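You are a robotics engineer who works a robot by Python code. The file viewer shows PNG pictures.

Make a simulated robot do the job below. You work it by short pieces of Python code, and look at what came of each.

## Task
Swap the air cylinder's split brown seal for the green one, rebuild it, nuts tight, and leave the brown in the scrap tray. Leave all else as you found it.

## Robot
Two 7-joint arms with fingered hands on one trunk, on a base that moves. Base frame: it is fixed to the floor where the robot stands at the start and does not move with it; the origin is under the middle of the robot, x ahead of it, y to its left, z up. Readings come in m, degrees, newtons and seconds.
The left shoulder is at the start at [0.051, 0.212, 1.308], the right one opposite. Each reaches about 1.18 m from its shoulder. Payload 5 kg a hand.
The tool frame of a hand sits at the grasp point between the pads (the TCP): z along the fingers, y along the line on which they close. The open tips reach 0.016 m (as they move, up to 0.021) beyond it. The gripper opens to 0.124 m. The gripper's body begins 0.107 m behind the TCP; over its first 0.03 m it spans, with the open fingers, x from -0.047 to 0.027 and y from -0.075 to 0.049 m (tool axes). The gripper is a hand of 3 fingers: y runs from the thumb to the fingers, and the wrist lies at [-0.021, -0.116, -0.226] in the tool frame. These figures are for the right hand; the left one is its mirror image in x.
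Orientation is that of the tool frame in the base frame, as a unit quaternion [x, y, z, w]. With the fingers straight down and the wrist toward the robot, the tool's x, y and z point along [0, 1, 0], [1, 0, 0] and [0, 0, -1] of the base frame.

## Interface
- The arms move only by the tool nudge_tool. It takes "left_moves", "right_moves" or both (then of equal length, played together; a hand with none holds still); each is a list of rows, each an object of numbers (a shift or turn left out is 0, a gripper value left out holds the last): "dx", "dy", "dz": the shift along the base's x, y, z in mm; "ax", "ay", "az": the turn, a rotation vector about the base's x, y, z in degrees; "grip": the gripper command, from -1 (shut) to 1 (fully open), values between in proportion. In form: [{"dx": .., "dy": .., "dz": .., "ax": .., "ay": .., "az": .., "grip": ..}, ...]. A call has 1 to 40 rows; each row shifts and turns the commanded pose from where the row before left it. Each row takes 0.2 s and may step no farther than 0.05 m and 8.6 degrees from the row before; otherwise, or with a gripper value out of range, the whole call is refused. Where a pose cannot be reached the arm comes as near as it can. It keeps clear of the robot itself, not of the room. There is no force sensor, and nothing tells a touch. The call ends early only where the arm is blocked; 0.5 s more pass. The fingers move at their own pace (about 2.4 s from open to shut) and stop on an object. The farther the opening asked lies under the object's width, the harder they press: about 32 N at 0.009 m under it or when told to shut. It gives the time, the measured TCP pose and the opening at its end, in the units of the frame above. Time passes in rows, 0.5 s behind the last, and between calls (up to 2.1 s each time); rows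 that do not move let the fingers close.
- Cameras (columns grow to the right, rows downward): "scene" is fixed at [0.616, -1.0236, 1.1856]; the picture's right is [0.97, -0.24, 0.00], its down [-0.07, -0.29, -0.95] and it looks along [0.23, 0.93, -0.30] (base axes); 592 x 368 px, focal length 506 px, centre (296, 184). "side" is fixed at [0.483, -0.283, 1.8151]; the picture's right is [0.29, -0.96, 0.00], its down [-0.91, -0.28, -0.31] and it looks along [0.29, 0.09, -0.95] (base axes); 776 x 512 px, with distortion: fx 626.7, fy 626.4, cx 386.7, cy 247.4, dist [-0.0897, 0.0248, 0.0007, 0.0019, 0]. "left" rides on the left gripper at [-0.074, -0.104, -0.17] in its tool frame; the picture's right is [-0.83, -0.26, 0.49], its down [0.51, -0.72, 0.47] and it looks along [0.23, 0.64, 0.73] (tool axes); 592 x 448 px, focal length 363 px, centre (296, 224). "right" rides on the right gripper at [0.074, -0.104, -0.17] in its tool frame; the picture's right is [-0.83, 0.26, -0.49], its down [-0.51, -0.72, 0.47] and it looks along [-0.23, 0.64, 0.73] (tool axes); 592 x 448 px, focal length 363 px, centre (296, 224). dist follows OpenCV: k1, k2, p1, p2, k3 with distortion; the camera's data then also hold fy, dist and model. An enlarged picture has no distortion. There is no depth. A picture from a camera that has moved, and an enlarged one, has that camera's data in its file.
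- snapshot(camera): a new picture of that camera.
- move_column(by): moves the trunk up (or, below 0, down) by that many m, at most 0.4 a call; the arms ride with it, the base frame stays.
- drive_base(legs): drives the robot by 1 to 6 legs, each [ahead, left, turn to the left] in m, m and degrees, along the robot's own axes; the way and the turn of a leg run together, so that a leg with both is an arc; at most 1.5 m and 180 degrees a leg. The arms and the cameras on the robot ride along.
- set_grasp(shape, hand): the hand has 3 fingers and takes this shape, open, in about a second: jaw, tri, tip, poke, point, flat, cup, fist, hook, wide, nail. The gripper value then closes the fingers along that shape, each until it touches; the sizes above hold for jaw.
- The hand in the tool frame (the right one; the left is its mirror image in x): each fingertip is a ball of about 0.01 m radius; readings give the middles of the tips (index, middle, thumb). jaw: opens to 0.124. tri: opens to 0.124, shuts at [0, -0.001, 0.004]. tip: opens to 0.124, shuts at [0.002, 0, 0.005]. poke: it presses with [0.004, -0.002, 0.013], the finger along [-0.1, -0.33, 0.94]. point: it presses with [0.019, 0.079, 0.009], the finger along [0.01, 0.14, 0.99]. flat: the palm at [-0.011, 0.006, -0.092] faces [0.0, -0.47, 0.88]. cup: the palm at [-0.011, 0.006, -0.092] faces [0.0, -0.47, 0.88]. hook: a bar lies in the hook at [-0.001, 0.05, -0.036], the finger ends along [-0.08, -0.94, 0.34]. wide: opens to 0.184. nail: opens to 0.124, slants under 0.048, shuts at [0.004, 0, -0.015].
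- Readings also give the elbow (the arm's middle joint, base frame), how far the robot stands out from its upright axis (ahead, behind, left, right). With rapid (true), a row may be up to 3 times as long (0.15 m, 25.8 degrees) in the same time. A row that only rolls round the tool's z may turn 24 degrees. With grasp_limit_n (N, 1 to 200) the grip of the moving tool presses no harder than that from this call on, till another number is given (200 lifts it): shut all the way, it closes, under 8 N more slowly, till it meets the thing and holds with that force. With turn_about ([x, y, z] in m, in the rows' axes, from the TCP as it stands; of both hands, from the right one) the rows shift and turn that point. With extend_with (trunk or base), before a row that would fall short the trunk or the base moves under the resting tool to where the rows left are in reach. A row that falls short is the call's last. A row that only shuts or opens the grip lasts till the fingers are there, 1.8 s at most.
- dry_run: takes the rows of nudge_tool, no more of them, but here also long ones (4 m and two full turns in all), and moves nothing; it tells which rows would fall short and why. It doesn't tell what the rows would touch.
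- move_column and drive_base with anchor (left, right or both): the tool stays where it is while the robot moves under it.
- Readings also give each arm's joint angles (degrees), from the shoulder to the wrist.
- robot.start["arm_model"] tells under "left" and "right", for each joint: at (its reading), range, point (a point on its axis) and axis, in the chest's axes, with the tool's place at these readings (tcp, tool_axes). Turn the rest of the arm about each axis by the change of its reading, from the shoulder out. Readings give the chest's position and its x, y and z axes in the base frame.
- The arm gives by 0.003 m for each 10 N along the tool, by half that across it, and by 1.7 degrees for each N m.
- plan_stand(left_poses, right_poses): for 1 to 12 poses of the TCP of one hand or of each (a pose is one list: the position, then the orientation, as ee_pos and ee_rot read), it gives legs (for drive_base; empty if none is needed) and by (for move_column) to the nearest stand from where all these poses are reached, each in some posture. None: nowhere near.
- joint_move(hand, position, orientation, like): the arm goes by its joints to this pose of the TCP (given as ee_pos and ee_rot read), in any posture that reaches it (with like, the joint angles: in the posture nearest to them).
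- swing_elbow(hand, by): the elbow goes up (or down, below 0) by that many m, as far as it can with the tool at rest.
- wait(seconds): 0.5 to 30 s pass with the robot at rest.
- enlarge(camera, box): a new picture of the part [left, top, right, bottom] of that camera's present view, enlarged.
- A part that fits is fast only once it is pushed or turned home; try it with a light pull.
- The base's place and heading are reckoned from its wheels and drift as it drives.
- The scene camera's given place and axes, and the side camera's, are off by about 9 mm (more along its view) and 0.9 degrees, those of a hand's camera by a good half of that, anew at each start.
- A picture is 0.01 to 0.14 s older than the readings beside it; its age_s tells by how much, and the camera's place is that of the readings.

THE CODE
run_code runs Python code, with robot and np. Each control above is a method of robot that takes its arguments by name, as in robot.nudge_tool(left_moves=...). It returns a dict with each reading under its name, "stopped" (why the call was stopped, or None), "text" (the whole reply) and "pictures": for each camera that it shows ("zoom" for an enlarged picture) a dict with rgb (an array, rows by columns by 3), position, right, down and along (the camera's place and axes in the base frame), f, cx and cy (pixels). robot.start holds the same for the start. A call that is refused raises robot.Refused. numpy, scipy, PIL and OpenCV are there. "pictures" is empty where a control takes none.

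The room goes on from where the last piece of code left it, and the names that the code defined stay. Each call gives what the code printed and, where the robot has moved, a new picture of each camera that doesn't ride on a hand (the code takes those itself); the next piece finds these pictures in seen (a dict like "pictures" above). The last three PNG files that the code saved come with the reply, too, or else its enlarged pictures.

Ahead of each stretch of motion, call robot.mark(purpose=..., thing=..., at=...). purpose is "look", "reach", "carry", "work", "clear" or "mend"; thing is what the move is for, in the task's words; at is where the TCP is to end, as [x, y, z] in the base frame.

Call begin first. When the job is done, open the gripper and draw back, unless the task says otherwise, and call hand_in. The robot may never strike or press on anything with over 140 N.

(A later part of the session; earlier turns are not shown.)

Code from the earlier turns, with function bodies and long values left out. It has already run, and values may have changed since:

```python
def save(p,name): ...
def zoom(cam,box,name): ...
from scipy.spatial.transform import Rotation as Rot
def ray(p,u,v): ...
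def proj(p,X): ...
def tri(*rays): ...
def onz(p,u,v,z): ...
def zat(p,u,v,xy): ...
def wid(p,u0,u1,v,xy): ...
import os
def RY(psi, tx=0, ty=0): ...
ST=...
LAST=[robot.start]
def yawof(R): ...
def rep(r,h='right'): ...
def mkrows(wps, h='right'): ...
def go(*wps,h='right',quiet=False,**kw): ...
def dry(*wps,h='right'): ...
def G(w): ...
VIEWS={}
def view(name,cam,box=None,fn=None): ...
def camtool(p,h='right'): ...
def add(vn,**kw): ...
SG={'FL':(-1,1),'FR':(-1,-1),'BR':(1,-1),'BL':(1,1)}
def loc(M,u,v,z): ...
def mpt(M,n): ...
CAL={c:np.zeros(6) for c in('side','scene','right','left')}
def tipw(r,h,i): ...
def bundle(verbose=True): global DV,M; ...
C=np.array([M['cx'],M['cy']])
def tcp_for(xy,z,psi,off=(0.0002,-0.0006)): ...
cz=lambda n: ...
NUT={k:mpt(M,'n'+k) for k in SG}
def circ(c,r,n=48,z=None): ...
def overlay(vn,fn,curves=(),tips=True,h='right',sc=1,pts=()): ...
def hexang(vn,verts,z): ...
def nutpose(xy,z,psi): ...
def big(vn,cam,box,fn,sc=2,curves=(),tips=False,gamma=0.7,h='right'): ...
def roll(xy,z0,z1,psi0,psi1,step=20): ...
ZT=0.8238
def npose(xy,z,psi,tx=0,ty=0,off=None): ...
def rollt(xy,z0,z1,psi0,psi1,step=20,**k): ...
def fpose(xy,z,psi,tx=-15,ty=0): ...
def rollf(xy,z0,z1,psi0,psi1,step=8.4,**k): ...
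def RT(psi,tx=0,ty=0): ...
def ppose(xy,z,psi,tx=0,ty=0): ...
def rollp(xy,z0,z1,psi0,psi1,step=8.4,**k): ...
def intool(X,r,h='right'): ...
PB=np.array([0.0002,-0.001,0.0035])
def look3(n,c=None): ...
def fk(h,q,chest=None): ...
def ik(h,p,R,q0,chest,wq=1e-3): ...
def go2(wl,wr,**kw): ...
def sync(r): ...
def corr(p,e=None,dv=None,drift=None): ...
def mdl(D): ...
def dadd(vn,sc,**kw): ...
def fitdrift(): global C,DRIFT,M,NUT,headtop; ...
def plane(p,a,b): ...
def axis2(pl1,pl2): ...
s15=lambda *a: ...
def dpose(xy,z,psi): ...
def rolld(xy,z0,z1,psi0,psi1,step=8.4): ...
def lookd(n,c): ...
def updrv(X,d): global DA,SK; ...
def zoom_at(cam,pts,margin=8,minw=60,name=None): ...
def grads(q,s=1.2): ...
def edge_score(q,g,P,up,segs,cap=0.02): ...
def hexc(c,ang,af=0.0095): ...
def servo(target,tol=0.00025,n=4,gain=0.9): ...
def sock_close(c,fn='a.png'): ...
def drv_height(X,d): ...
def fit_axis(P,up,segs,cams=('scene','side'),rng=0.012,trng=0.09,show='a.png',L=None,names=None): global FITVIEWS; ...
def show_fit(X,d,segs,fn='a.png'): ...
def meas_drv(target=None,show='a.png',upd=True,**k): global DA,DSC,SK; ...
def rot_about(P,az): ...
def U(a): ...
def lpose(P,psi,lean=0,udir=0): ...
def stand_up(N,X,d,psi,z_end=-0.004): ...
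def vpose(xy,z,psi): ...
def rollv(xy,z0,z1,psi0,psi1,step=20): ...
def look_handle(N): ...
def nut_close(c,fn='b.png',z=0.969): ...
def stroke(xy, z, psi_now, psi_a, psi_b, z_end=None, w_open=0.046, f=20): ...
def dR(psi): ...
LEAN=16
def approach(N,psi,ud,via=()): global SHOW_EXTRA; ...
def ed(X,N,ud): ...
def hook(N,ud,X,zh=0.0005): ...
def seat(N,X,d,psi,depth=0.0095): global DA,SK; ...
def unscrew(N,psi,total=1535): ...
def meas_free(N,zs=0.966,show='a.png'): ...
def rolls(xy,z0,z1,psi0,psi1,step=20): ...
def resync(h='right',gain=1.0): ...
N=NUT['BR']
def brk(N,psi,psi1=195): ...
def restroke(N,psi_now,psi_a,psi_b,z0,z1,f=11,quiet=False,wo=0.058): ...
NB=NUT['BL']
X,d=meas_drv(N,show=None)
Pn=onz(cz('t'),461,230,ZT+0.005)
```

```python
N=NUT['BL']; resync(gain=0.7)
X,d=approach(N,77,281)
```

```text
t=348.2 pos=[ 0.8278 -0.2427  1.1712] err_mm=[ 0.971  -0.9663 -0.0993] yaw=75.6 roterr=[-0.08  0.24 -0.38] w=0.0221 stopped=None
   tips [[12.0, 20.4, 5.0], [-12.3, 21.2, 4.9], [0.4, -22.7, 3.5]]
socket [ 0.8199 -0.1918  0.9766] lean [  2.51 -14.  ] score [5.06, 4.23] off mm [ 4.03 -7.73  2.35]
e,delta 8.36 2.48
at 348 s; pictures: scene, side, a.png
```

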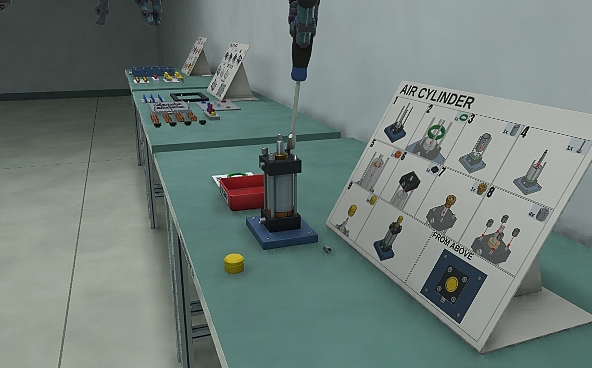

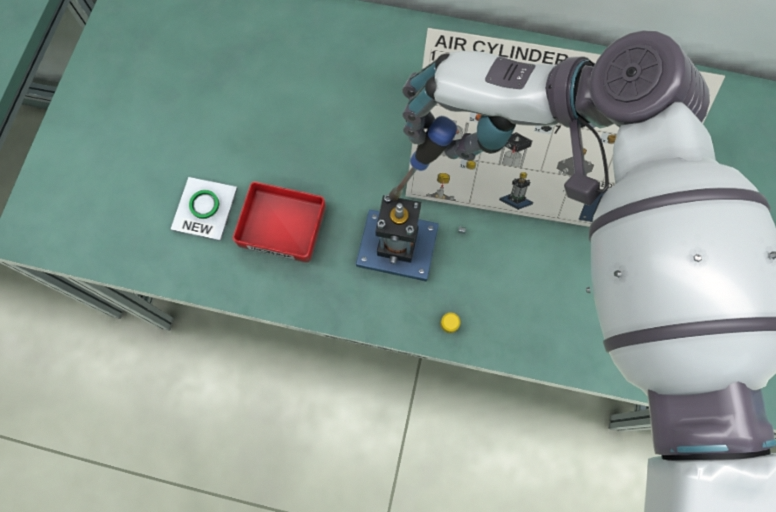

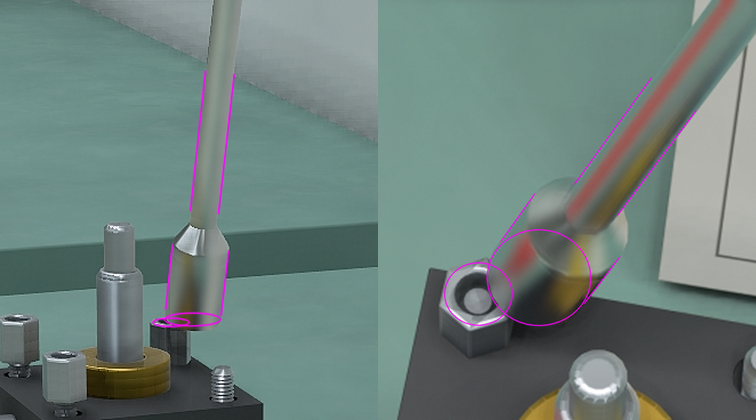

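```python
robot.mark(purpose='work',thing='nut driver onto the rear left nut',at=dpose(N[:2],N[2]-0.0095,77)['p'].tolist())
X,d=hook(N,281,X)
```

```text
socket [ 0.8168 -0.1887  0.9756] lean [  2.59 -14.14] score [4.95, 4.28] off mm [ 0.98 -4.69  1.3 ]
  e,delta,z [4.79 0.06 1.3 ]
socket [ 0.8157 -0.1845  0.9743] lean [  2.65 -13.11] score [4.87, 4.28] off mm [-0.18 -0.43 -0.01]
  e,delta,z [ 0.39 -0.26 -0.01]
at 350 s; pictures: scene, side, a.png
```

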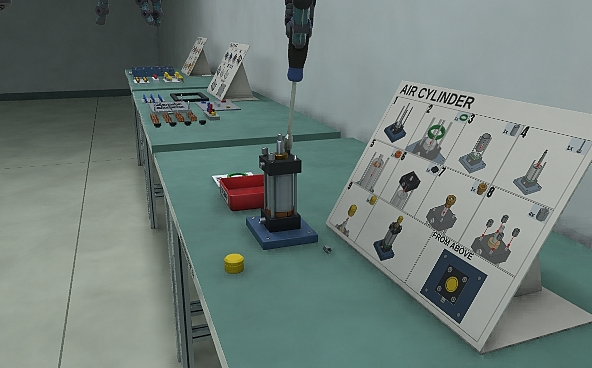

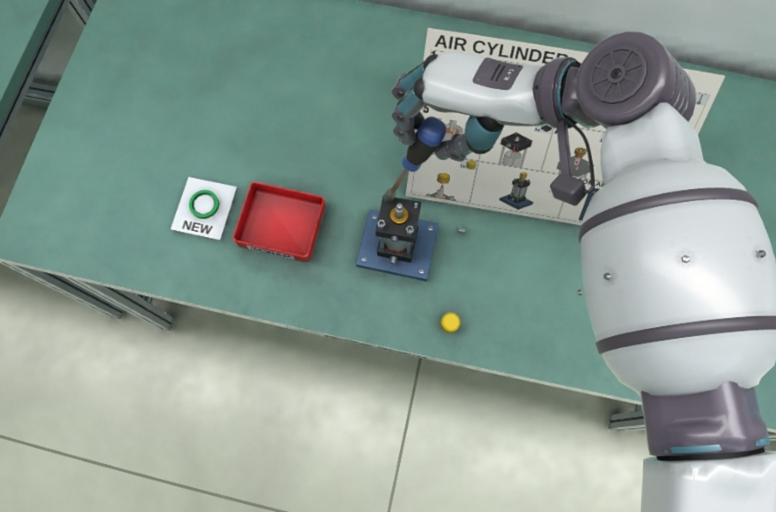

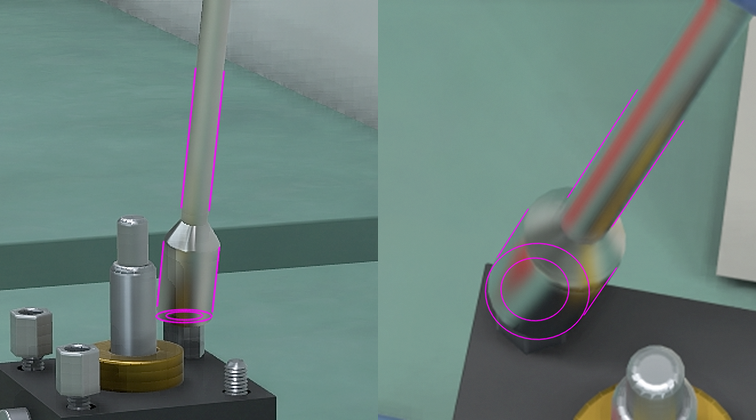

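```python
X,d,psi=seat(N,X,d,77); print(psi); rep(LAST[0])
```

```text
socket [ 0.8159 -0.1838  0.974 ] lean [-1.08 -0.11] score [5.17, 4.0] off mm [ 0.08  0.2  -0.31]
socket [ 0.8161 -0.1839  0.972 ] lean [-0.83 -0.03] score [5.35, 4.25] off mm [ 0.21  0.18 -2.3 ]
socket [ 0.8161 -0.1839  0.9695] lean [-0.57 -0.41] score [5.28, 4.19] off mm [ 0.24  0.18 -4.8 ]
socket [ 0.8161 -0.1838  0.9694] lean [-0.57 -0.41] score [5.36, 4.2] off mm [ 0.23  0.26 -4.9 ]
86
t=355.2 pos=[ 0.8148 -0.1853  1.1699] err_mm=[1.5329 0.0223 4.328 ] yaw=85.4 roterr=[-0.04  0.17 -0.58] w=0.0229 stopped=None
   tips [[11.9, 20.1, 4.8], [-13.1, 19.0, 3.6], [3.2, -23.4, 2.9]]
at 355 s; pictures: scene, side, a.png
```

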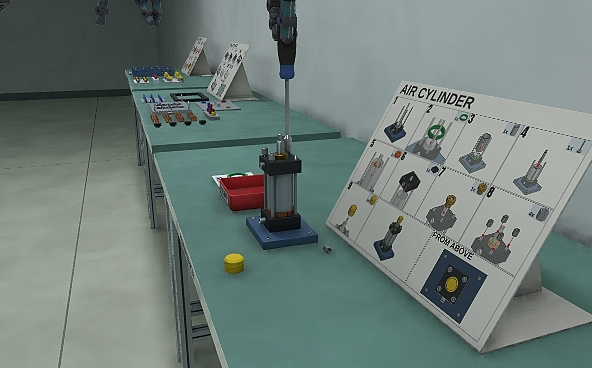

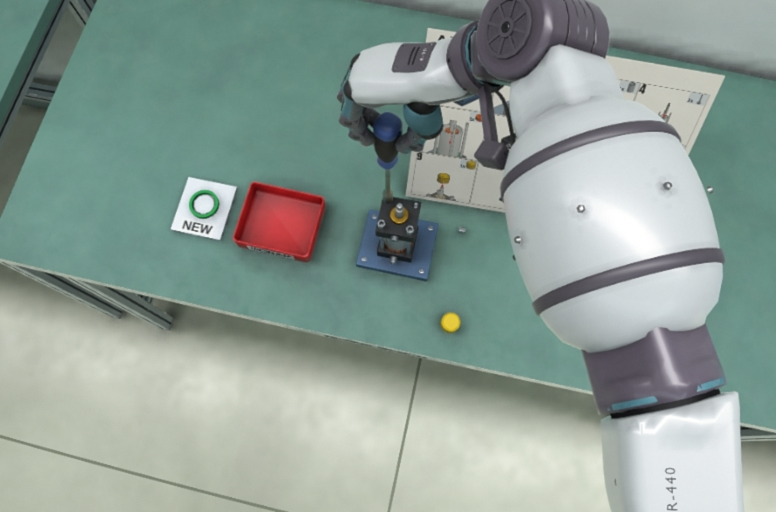

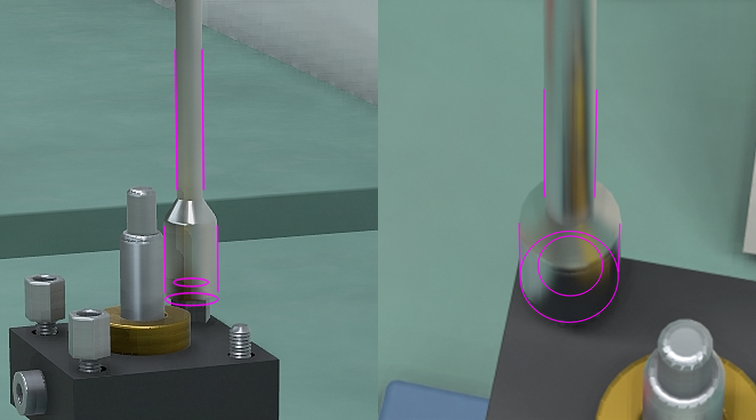

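```python
r=go(*rolld(N[:2],N[2]-0.0095,N[2]-0.0095,86,79,5)); X,d=meas_drv(N,upd=False)
```

```text
t=356.1 pos=[ 0.8144 -0.185   1.1697] err_mm=[ 1.2711 -0.0015  4.128 ] yaw=78.9 roterr=[-0.05 -0.09 -0.14] w=0.0231 stopped=None
   tips [[11.9, 20.1, 4.8], [-12.4, 20.2, 4.0], [0.8, -23.3, 2.9]]
socket [ 0.8161 -0.1838  0.9694] lean [-0.34 -0.47] score [5.41, 4.27] off mm [ 0.24  0.26 -4.9 ]
at 356 s; pictures: scene, side, a.png
```

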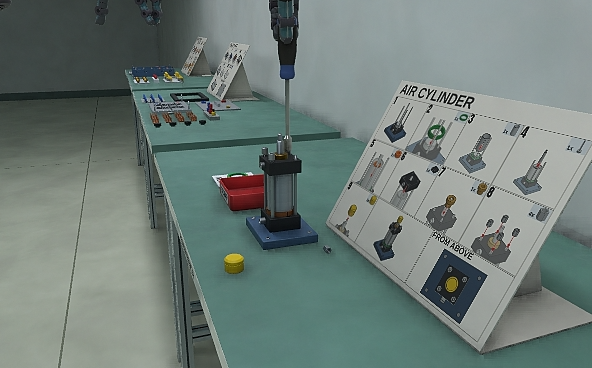

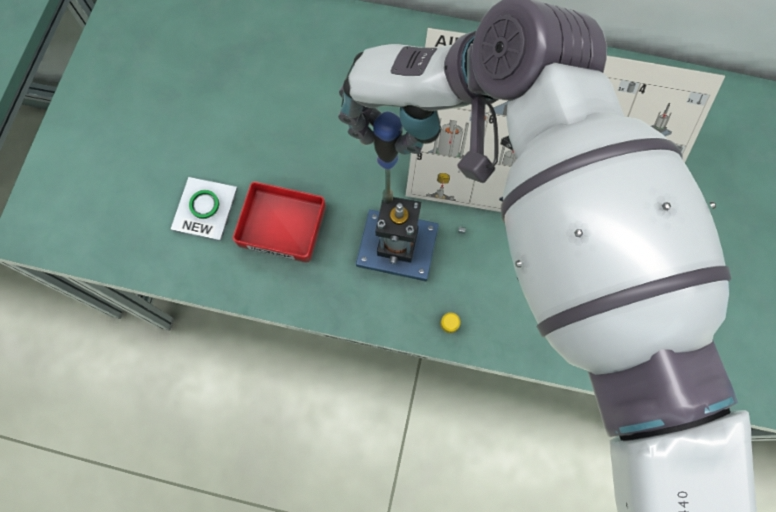

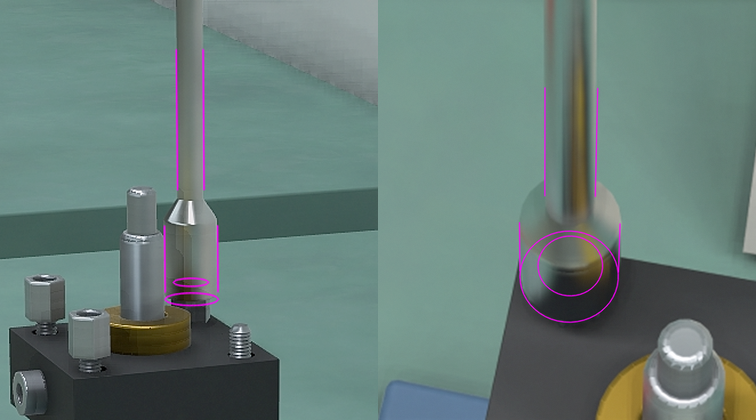

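```python
look_handle(N); nut_close(N,'b.png')
vn=zoom_at('scene',[[N[0],N[1],1.19]],minw=60,name='hq'); save(VIEWS['hq'],'c.png')
```

```text
at 356 s; pictures: a.png, b.png, c.png
```

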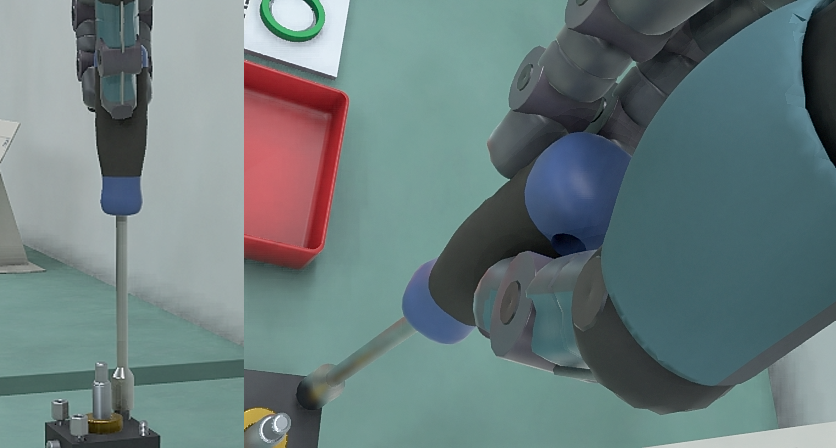

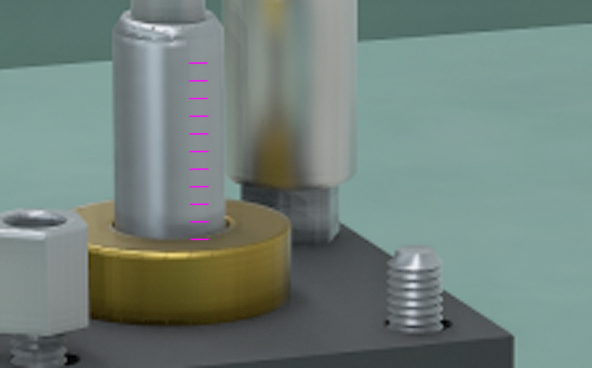

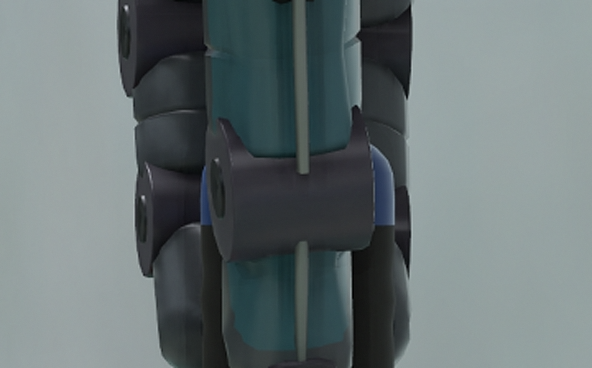

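```python
xy=N[:2]+[-0.0005,0.0005]; z=ST['right']['p'][2]
r=go(dict(**vpose(xy,z+0.0015,79),g=-1),*rollv(xy,z+0.0015,z,79,100,7),grasp_limit_n=200)
X,d=meas_drv(N,upd=False,show=None); look_handle(N); nut_close(N,'b.png')
```

```text
t=357.4 pos=[ 0.8149 -0.1854  1.1695] err_mm=[-0.4102 -0.3397  3.928 ] yaw=98.9 roterr=[ 0.36 -0.2  -1.05] w=0.0196 stopped=None
   tips [[11.9, 20.1, 4.8], [-13.3, 16.2, 2.8], [7.2, -21.2, 3.6]]
socket [ 0.8162 -0.1838  0.9691] lean [-0.65 -0.42] score [5.26, 4.1] off mm [ 0.33  0.24 -5.13]
at 357 s; pictures: scene, side, a.png, b.png
```

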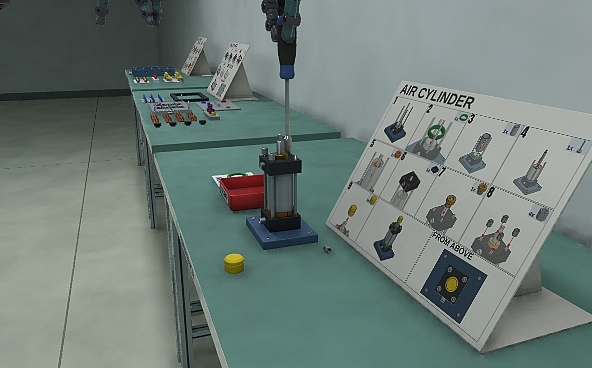

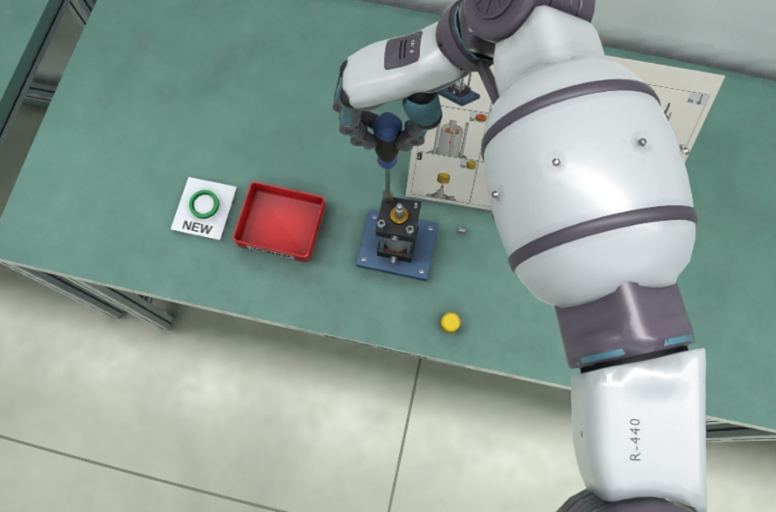

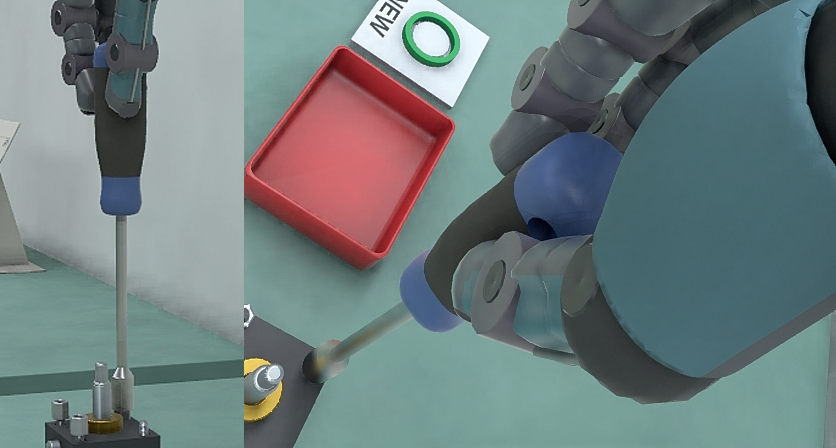

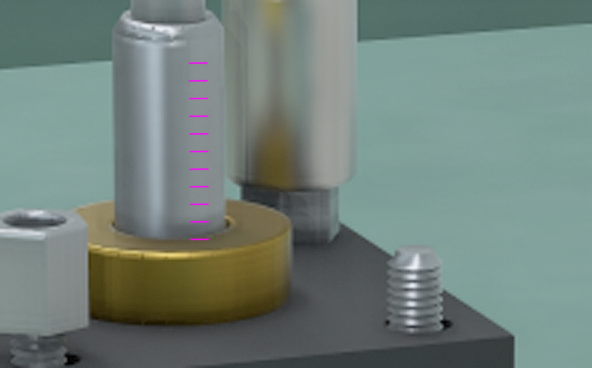

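```python
robot.mark(purpose='work',thing='rear left nut',at=[N[0],N[1],1.165])
r=go(*rollv(xy,z,z,100,127,9))
X,d=meas_drv(N,upd=False,show=None); look_handle(N); nut_close(N,'b.png')
```

```text
t=358.6 pos=[ 0.8164 -0.1842  1.1657] err_mm=[0.3917 0.7095 0.128 ] yaw=126.5 roterr=[ 0.43  0.15 -0.53] w=0.0183 stopped=None
   tips [[11.4, 11.9, 3.4], [-12.7, 21.9, 4.0], [-10.4, -19.8, 2.1]]
socket [ 0.8158 -0.1841  0.9656] lean [1.87 0.94] score [5.51, 4.22] off mm [-0.07 -0.04 -8.62]
at 359 s; pictures: scene, side, a.png, b.png
```

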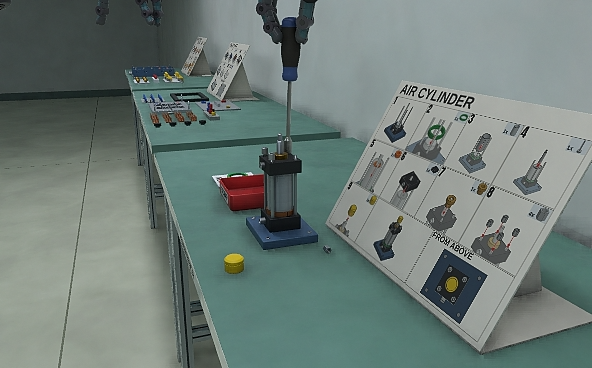

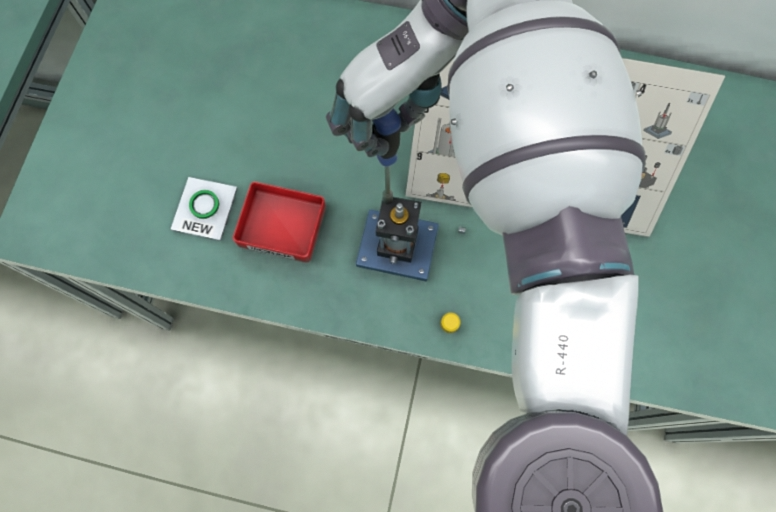

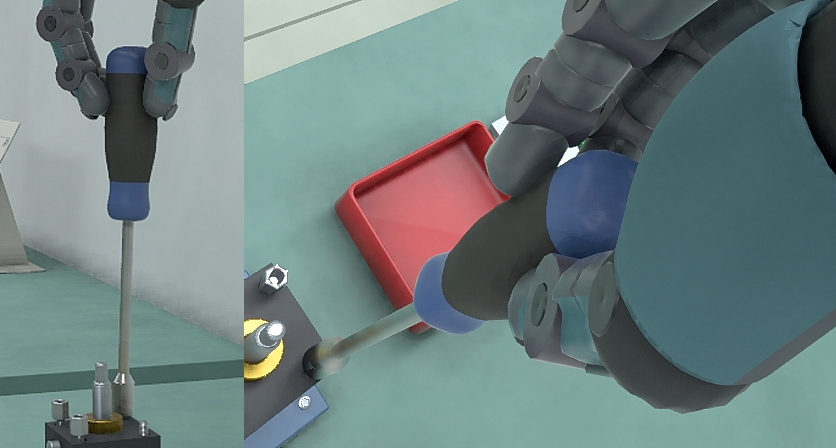

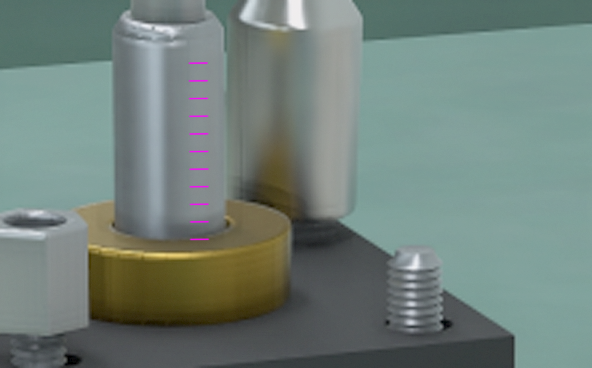

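```python
r=go(dict(g=-1,**vpose(xy,z-0.0005,134)),*rollv(xy,z-0.0005,z-0.001,134,185,21),grasp_limit_n=11)
look_handle(N); os.replace('a.png','b.png')
r=restroke(N,185,-85,185,1.1612,1.162); print([k for k in r if 'reach' in k])
look_handle(N)
```

```text
t=360.6 pos=[ 0.8185 -0.183   1.1649] err_mm=[1.6344 0.6991 0.328 ] yaw=-175.4 roterr=[-0.07 -0.25 -0.38] w=0.0203 stopped=None
   tips [[12.5, 17.3, 3.5], [-13.1, 20.9, 4.7], [0.2, -21.3, 3.5]]
t=370.8 pos=[ 0.8164 -0.1853  1.1619] err_mm=[-0.4656 -1.6009 -0.1   ] yaw=-175.7 roterr=[ 0.25 -0.23 -0.7 ] w=0.0212 stopped=None
   tips [[12.6, 18.5, 5.9], [-11.7, 21.3, 5.0], [0.4, -25.0, 4.0]]
[]
at 371 s; pictures: scene, side, b.png, a.png
```

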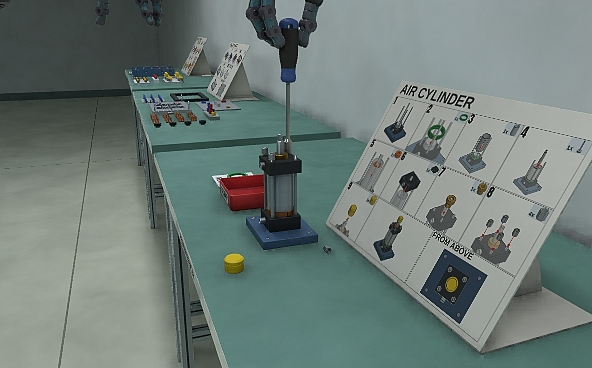

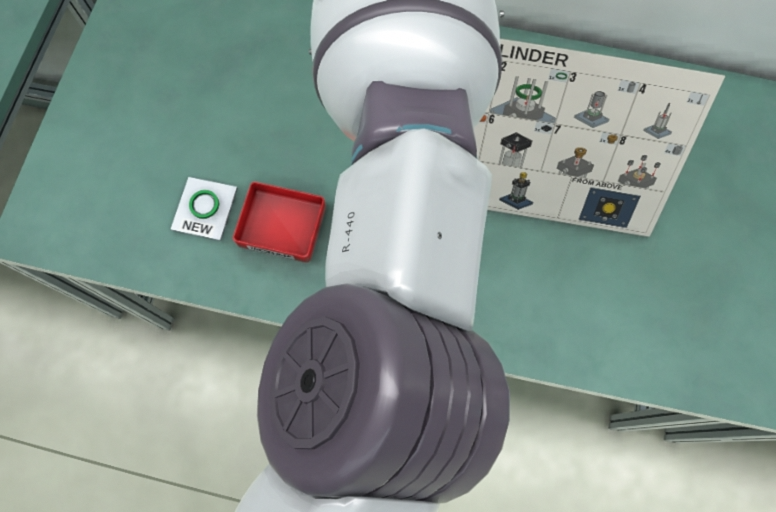

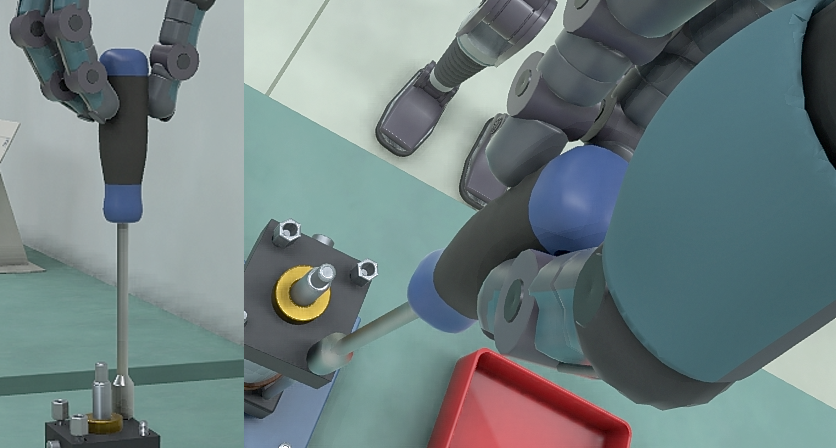

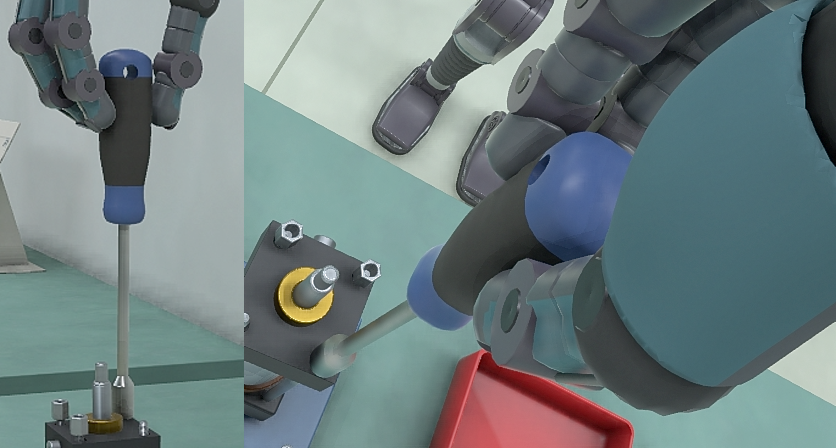

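```python
done=378
for i in range(3):
    z=1.1615+done/360*0.001
    r=restroke(N,185,-87,185,z,z+0.0007); done+=270
    if r['stopped'] or any('reach' in k for k in r): print('short'); break
print(done); look_handle(N); nut_close(N,'b.png')
```

```text
t=380.6 pos=[ 0.8174 -0.1842  1.1647] err_mm=[ 0.5344 -0.5009  1.45  ] yaw=-175.4 roterr=[ 0.16  0.01 -0.38] w=0.0175 stopped=None
   tips [[11.8, 19.0, 6.2], [-12.6, 16.4, 4.9], [0.4, -25.0, 4.0]]
t=391.1 pos=[ 0.8167 -0.1835  1.1616] err_mm=[-0.1656  0.1991 -2.4   ] yaw=-175.4 roterr=[ 0.16  0.01 -0.38] w=0.0239 stopped=None
   tips [[13.0, 19.3, 5.2], [-11.6, 19.5, 4.2], [0.2, -25.2, 2.9]]
t=401.5 pos=[ 0.8169 -0.1828  1.167 ] err_mm=[0.0344 0.8991 2.25  ] yaw=-175.2 roterr=[-0.   -0.   -0.22] w=0.0224 stopped=None
   tips [[11.6, 20.0, 4.9], [-12.5, 18.2, 5.0], [-0.2, -24.0, 4.4]]
1188
at 401 s; pictures: scene, side, a.png, b.png
```

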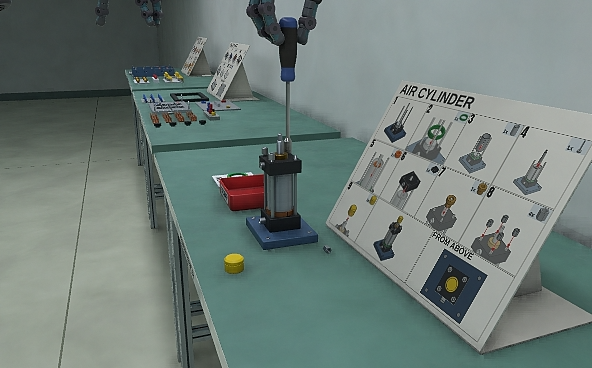

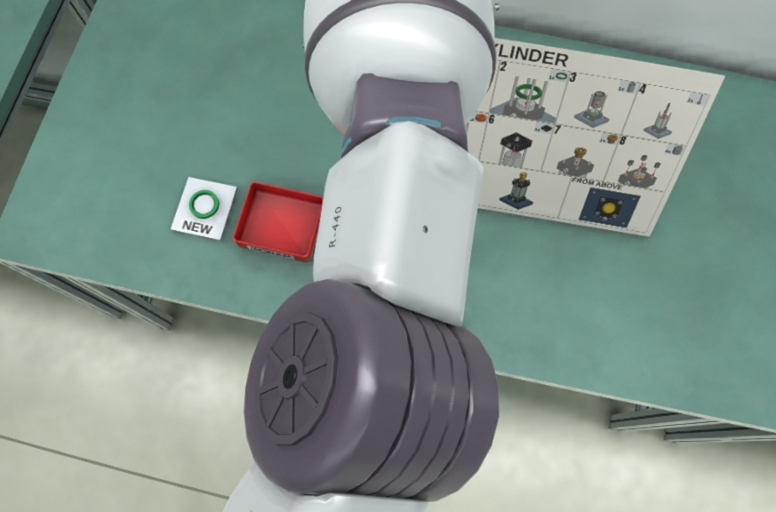

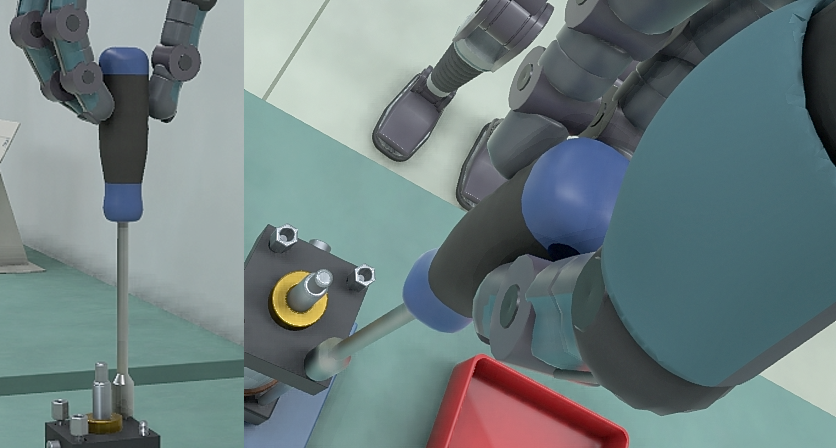

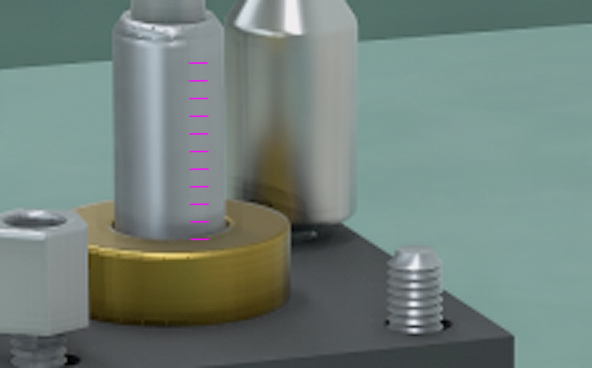

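```python
r=restroke(N,185,-90,143,1.1645,1.165)
look_handle(N); X,d=meas_drv(N,show=None)
for psi in (100,121,140,160,185):
    for ps in (psi,psi-180,psi-360):
        pass
```

```text
t=410.9 pos=[ 0.8172 -0.1836  1.1652] err_mm=[0.8374 1.0733 0.2   ] yaw=142.5 roterr=[ 0.41 -0.31 -0.54] w=0.022 stopped=None
   tips [[13.3, 18.0, 4.6], [-11.1, 20.8, 4.6], [-0.3, -24.9, 3.6]]
socket [ 0.8159 -0.1838  0.9657] lean [0.85 0.22] score [5.39, 4.04] off mm [ 0.07  0.25 -8.6 ]
at 411 s; pictures: scene, side, a.png
```

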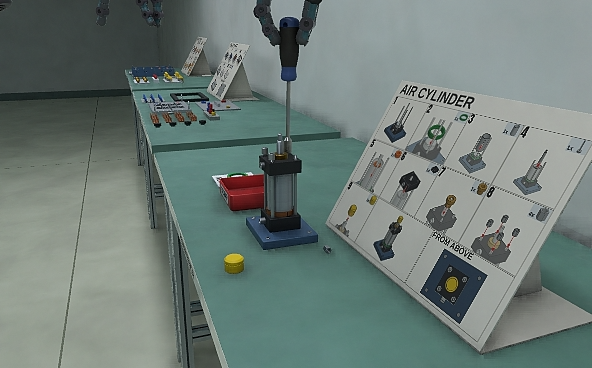

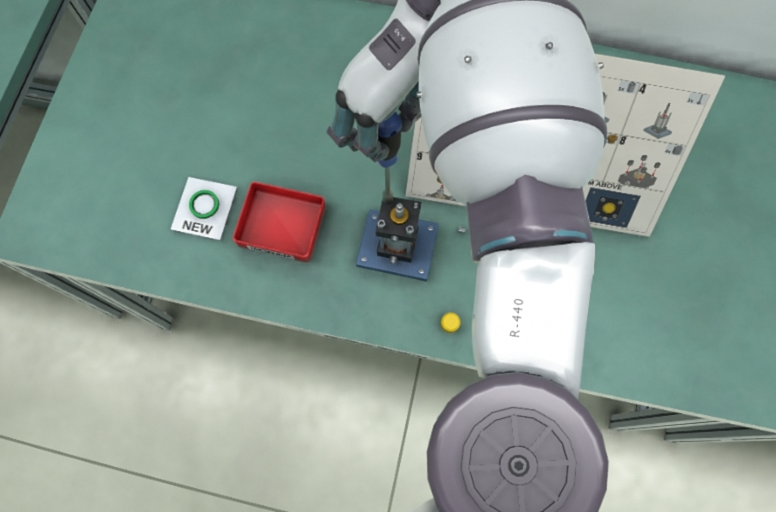

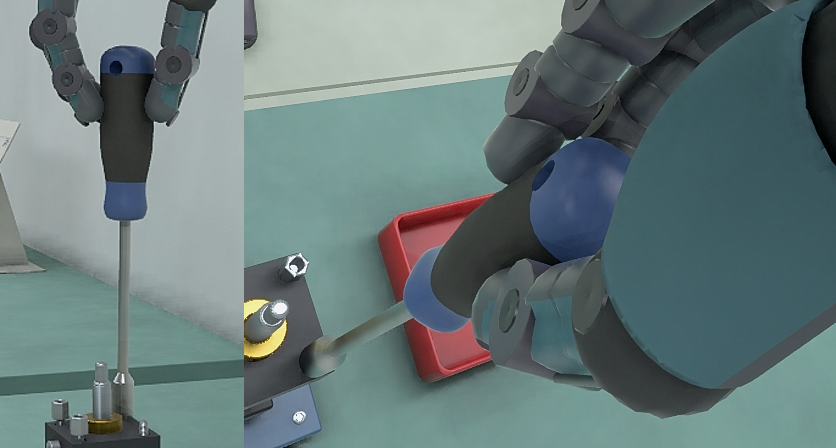

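```python
robot.mark(purpose='clear',thing='nut driver off the rear left nut',at=(ST['right']['p']+[0,0,0.024]).tolist())
r=go(dict(d=[-0.001,0,0.003],az=-4),dict(d=[0,0,0.006]),dict(d=[0,0,0.006]),dict(d=[0,0,0.009]))
X,d=meas_drv(N,show=None); nut_close(N,'b.png',z=0.974)
print(PB)
```

```text
t=412.2 pos=[ 0.815  -0.1855  1.1885] err_mm=[-0.3626 -0.8267 -0.5   ] yaw=138.9 roterr=[-0.01 -0.26 -0.07] w=0.023 stopped=None
   tips [[11.8, 18.4, 5.3], [-11.1, 20.8, 4.6], [-0.3, -24.9, 3.6]]
socket [ 0.8118 -0.1861  0.9906] lean [1.4  0.45] score [5.33, 4.34] off mm [-4.01 -2.02 16.35]
[ 0.0002 -0.001   0.0035]
at 412 s; pictures: scene, side, b.png
```

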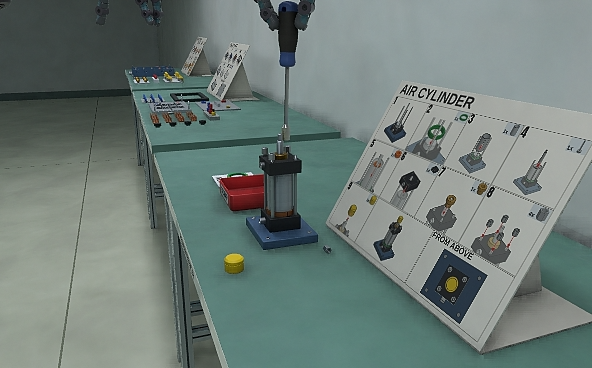

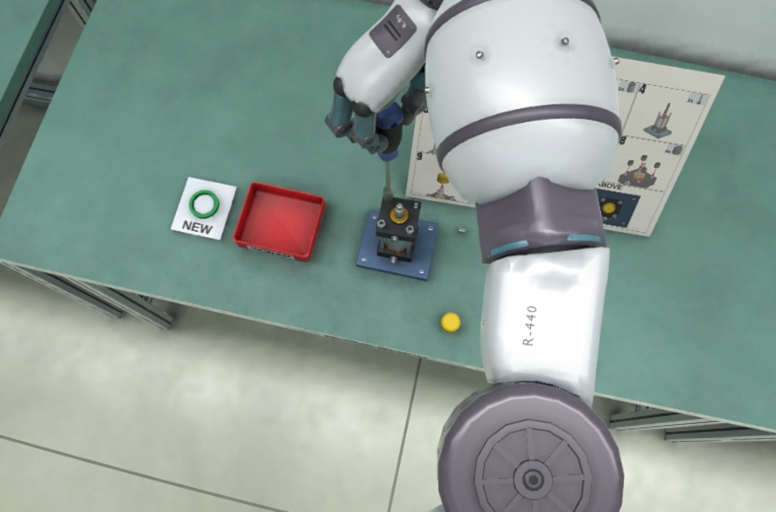

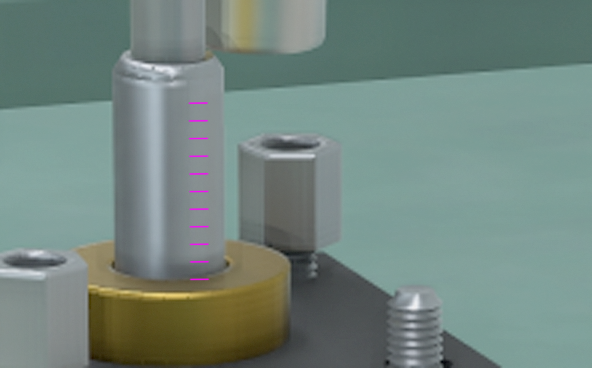

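```python
L='left'
ST[L].update(p=np.array(LAST[0]['left_ee_pos']),R=Rot.from_quat(LAST[0]['left_ee_rot']))
pre=dict(p=[0.76,-0.08,1.08],R=RY(-30))
for tgt,psi in [((0.774,-0.188,0.98),20),((0.774,-0.188,0.98),60),((0.816,-0.184,0.98),-45),((0.82,-0.226,0.98),-130),((0.854,-0.302,0.84),-10),((0.715,-0.12,0.84),20),((0.90,0.0,0.84),-30)]:
    print(tgt,psi); dry(pre,dict(p=tgt,R=RY(psi)),h=L)
print('right'); dry(dict(d=[0.03,0,0.03]),dict(**dpose([0.85,-0.62],ZT+0.004,100)))
print(CAL)
```

```text
(0.774, -0.188, 0.98) 20
every row is in reach
left fingertips at the last pose, as now bent (base frame): [[0.845, -0.173, 0.976], [0.838, -0.149, 0.975], [0.708, -0.213, 0.978]]
(0.774, -0.188, 0.98) 60
every row is in reach
left fingertips at the last pose, as now bent (base frame): [[0.819, -0.132, 0.976], [0.798, -0.118, 0.975], [0.74, -0.251, 0.978]]
(0.816, -0.184, 0.98) -45
every row is in reach
left fingertips at the last pose, as now bent (base frame): [[0.862, -0.241, 0.976], [0.88, -0.224, 0.975], [0.767, -0.134, 0.978]]
(0.82, -0.226, 0.98) -130
left hand would fall short: row 5 (row 5: the arm would meet the other arm; short by 0.015 m and 8.0 degrees; the last pose is in reach with the trunk moved by -0.3 m; with extend_with the robot looks for a place from which the rows are in reach)
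left fingertips at the last pose, as now bent (base frame): [[0.769, -0.275, 0.976], [0.788, -0.292, 0.975], [0.868, -0.171, 0.978]]
(0.854, -0.302, 0.84) -10
every row is in reach
left fingertips at the last pose, as now bent (base frame): [[0.924, -0.324, 0.836], [0.929, -0.299, 0.835], [0.785, -0.29, 0.838]]
(0.715, -0.12, 0.84) 20
every row is in reach
left fingertips at the last pose, as now bent (base frame): [[0.786, -0.105, 0.836], [0.779, -0.081, 0.835], [0.649, -0.145, 0.838]]
(0.9, 0.0, 0.84) -30
every row is in reach
left fingertips at the last pose, as now bent (base frame): [[0.959, -0.044, 0.836], [0.972, -0.023, 0.835], [0.839, 0.035, 0.838]]
right
right hand would fall short: row 3 (row 3: joint 6 at its end (1 is at the shoulder); short by 0.178 m and 15.0 degrees; no clear posture reaches the last pose from here; it does with the base 0.071 m ahead and -0.071 to the left and the trunk moved by -0.15; it does with the tool turned by [-17.0, -25.0, 0.0] degrees about the base axes; with extend_with the robot looks for a place from which the rows are in reach)
right fingertips at the last pose, as now bent (base frame): [[0.835, -0.604, 1.02], [0.858, -0.597, 1.021], [0.854, -0.645, 1.023]]
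{'side': array([ 0.0001, -0.0019, -0.002 ,  0.002 , -0.0056, -0.0074]), 'scene': array([ 0.0017,  0.0053, -0.0022,  0.0018,  0.0066,  0.0007]), 'right': array([-0.0024,  0.0041,  0.0011,  0.0001,  0.0021, -0.0015]), 'left': array([-0.,  0., -0.,  0., -0., -0.])}
at 412 s; pictures: scene, side
```

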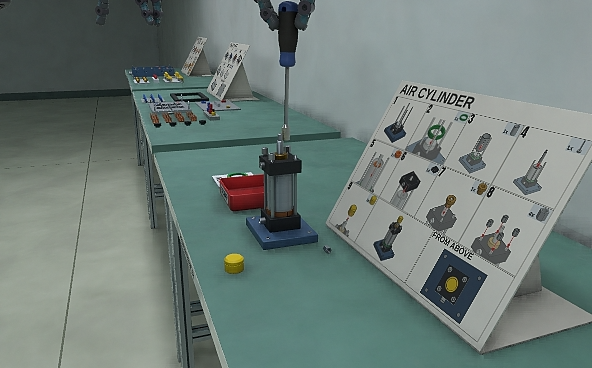

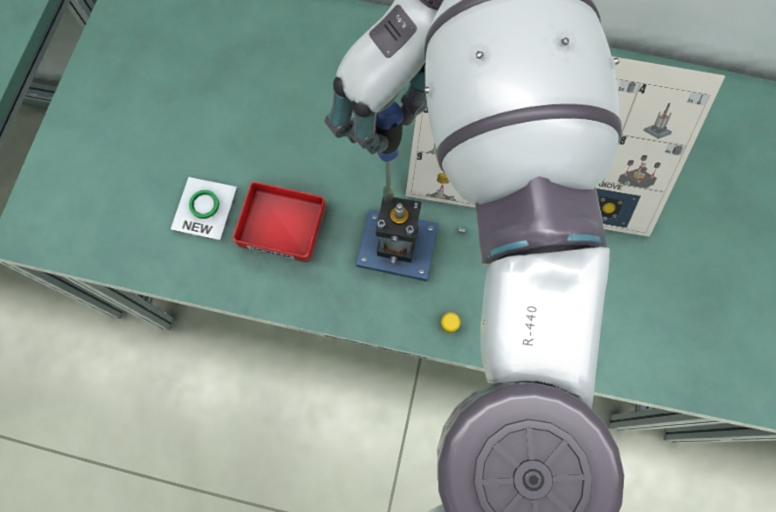

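```python
for psi in (30,60):
    dry(dict(d=[0.03,0,0.03]),dict(**dpose([0.85,-0.40],0.95,100)),dict(**dpose([0.85,-0.60],ZT+0.004,psi)))
```

```text
every row is in reach
right fingertips at the last pose, as now bent (base frame): [[0.861, -0.58, 1.021], [0.875, -0.6, 1.021], [0.829, -0.612, 1.023]]
every row is in reach
right fingertips at the last pose, as now bent (base frame): [[0.849, -0.578, 1.02], [0.871, -0.587, 1.021], [0.838, -0.621, 1.023]]
at 412 s; pictures: scene, side
```

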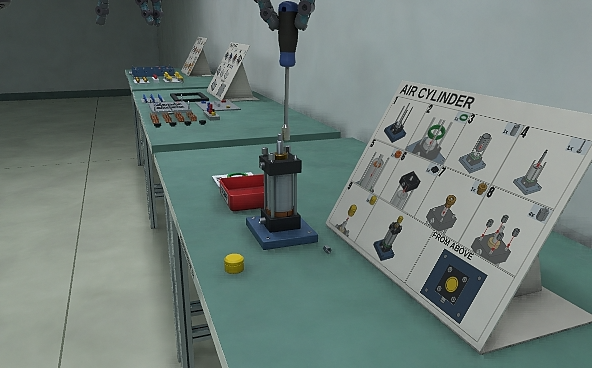

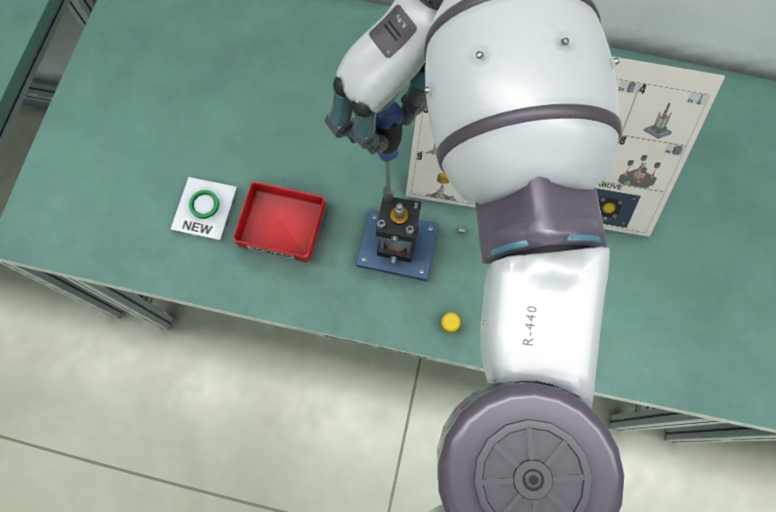

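```python
robot.mark(purpose='reach',thing='rear left nut',at=[0.816,-0.184,0.98])
r=robot.set_grasp(shape='tip',hand='left'); ST[L]['g']=1; LAST[0]=r
r=go2([dict(p=[0.775,-0.085,1.075],R=RY(-40),g=G(0.028),v=32)],
      [dict(**dpose([0.842,-0.195],1.02,125),n=2),dict(**dpose([0.85,-0.42],0.945,80),v=38),dict(**dpose([0.85,-0.59],0.85,48),v=38),dict(**dpose([0.85,-0.60],ZT+0.006,45),n=2)])
print([k for k in r if 'reach' in k])
view('l0','left',fn='a.png')
```

```text
t=417.6 pos=[ 0.7755 -0.0854  1.0765] err_mm=[ 0.5 -0.4  1.5] yaw=-39.7 roterr=[-0.1  -0.05  0.31] w=0.0269 stopped=None
   tips [[-2.6, 23.1, 4.9], [13.3, -4.0, -56.1], [0.0, -25.2, 3.4]]
t=417.6 pos=[ 0.8517 -0.5991  1.0295] err_mm=[ 1.7741 -0.429   1.294 ] yaw=45.1 roterr=[-0.3   0.07  0.08] w=0.023 stopped=None
   tips [[11.8, 18.4, 5.3], [-11.1, 20.8, 4.6], [0.2, -25.7, 3.7]]
[]
at 418 s; pictures: scene, side, a.png
```

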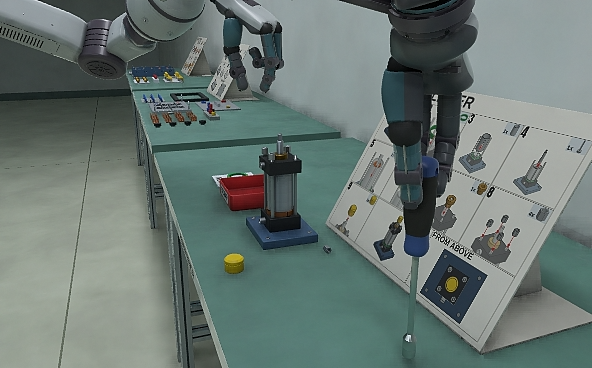

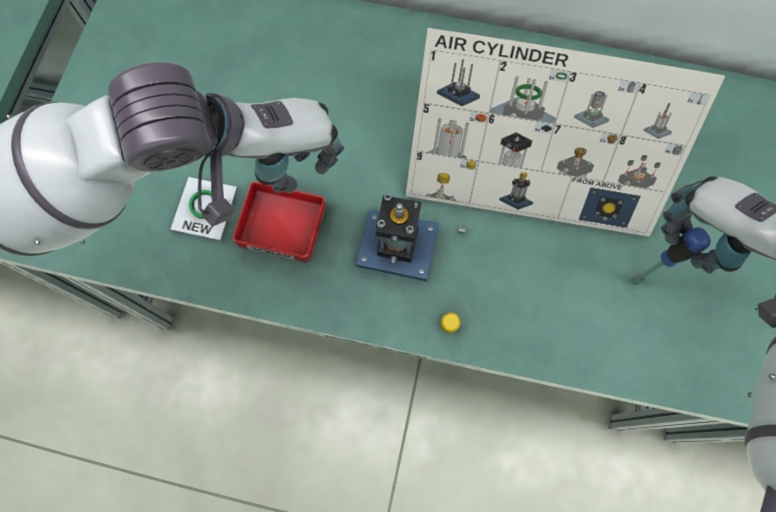

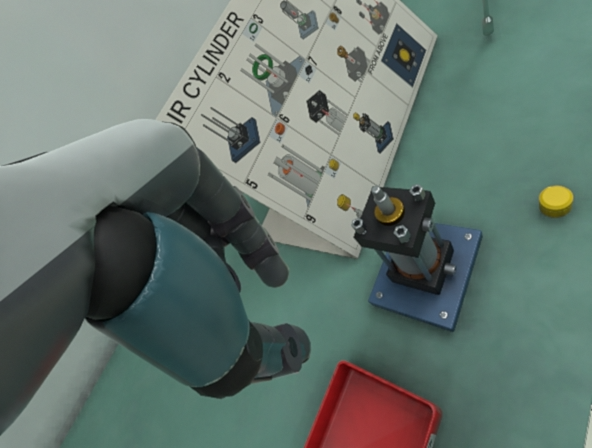

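```python
print(SG)
big('l1','left',[340,170,500,335],'a.png',sc=2,gamma=0.8,curves=[circ(NUT[k]+[0,0,0.004],0.003) for k in NUT]+[circ([C[0],C[1],1.0065],0.004)])
print({k:VIEWS['l1'][k] for k in ('f','cx','cy')},VIEWS['l1']['rgb'].shape)
P=ST[L]['p']
vn=zoom_at('scene',[P+[0,0,0.02],P-[0,0,0.02]],minw=90); overlay(vn,'b.png',h=L)
vn=zoom_at('side',[P+[0,0,0.0]],minw=130); overlay(vn,'c.png',h=L)
```

```text
{'FL': (-1, 1), 'FR': (-1, -1), 'BR': (1, -1), 'BL': (1, 1)}
{'f': 985.8, 'cx': -40.7, 'cy': 146.6} (448, 592, 3)
at 418 s; pictures: a.png, b.png, c.png
```

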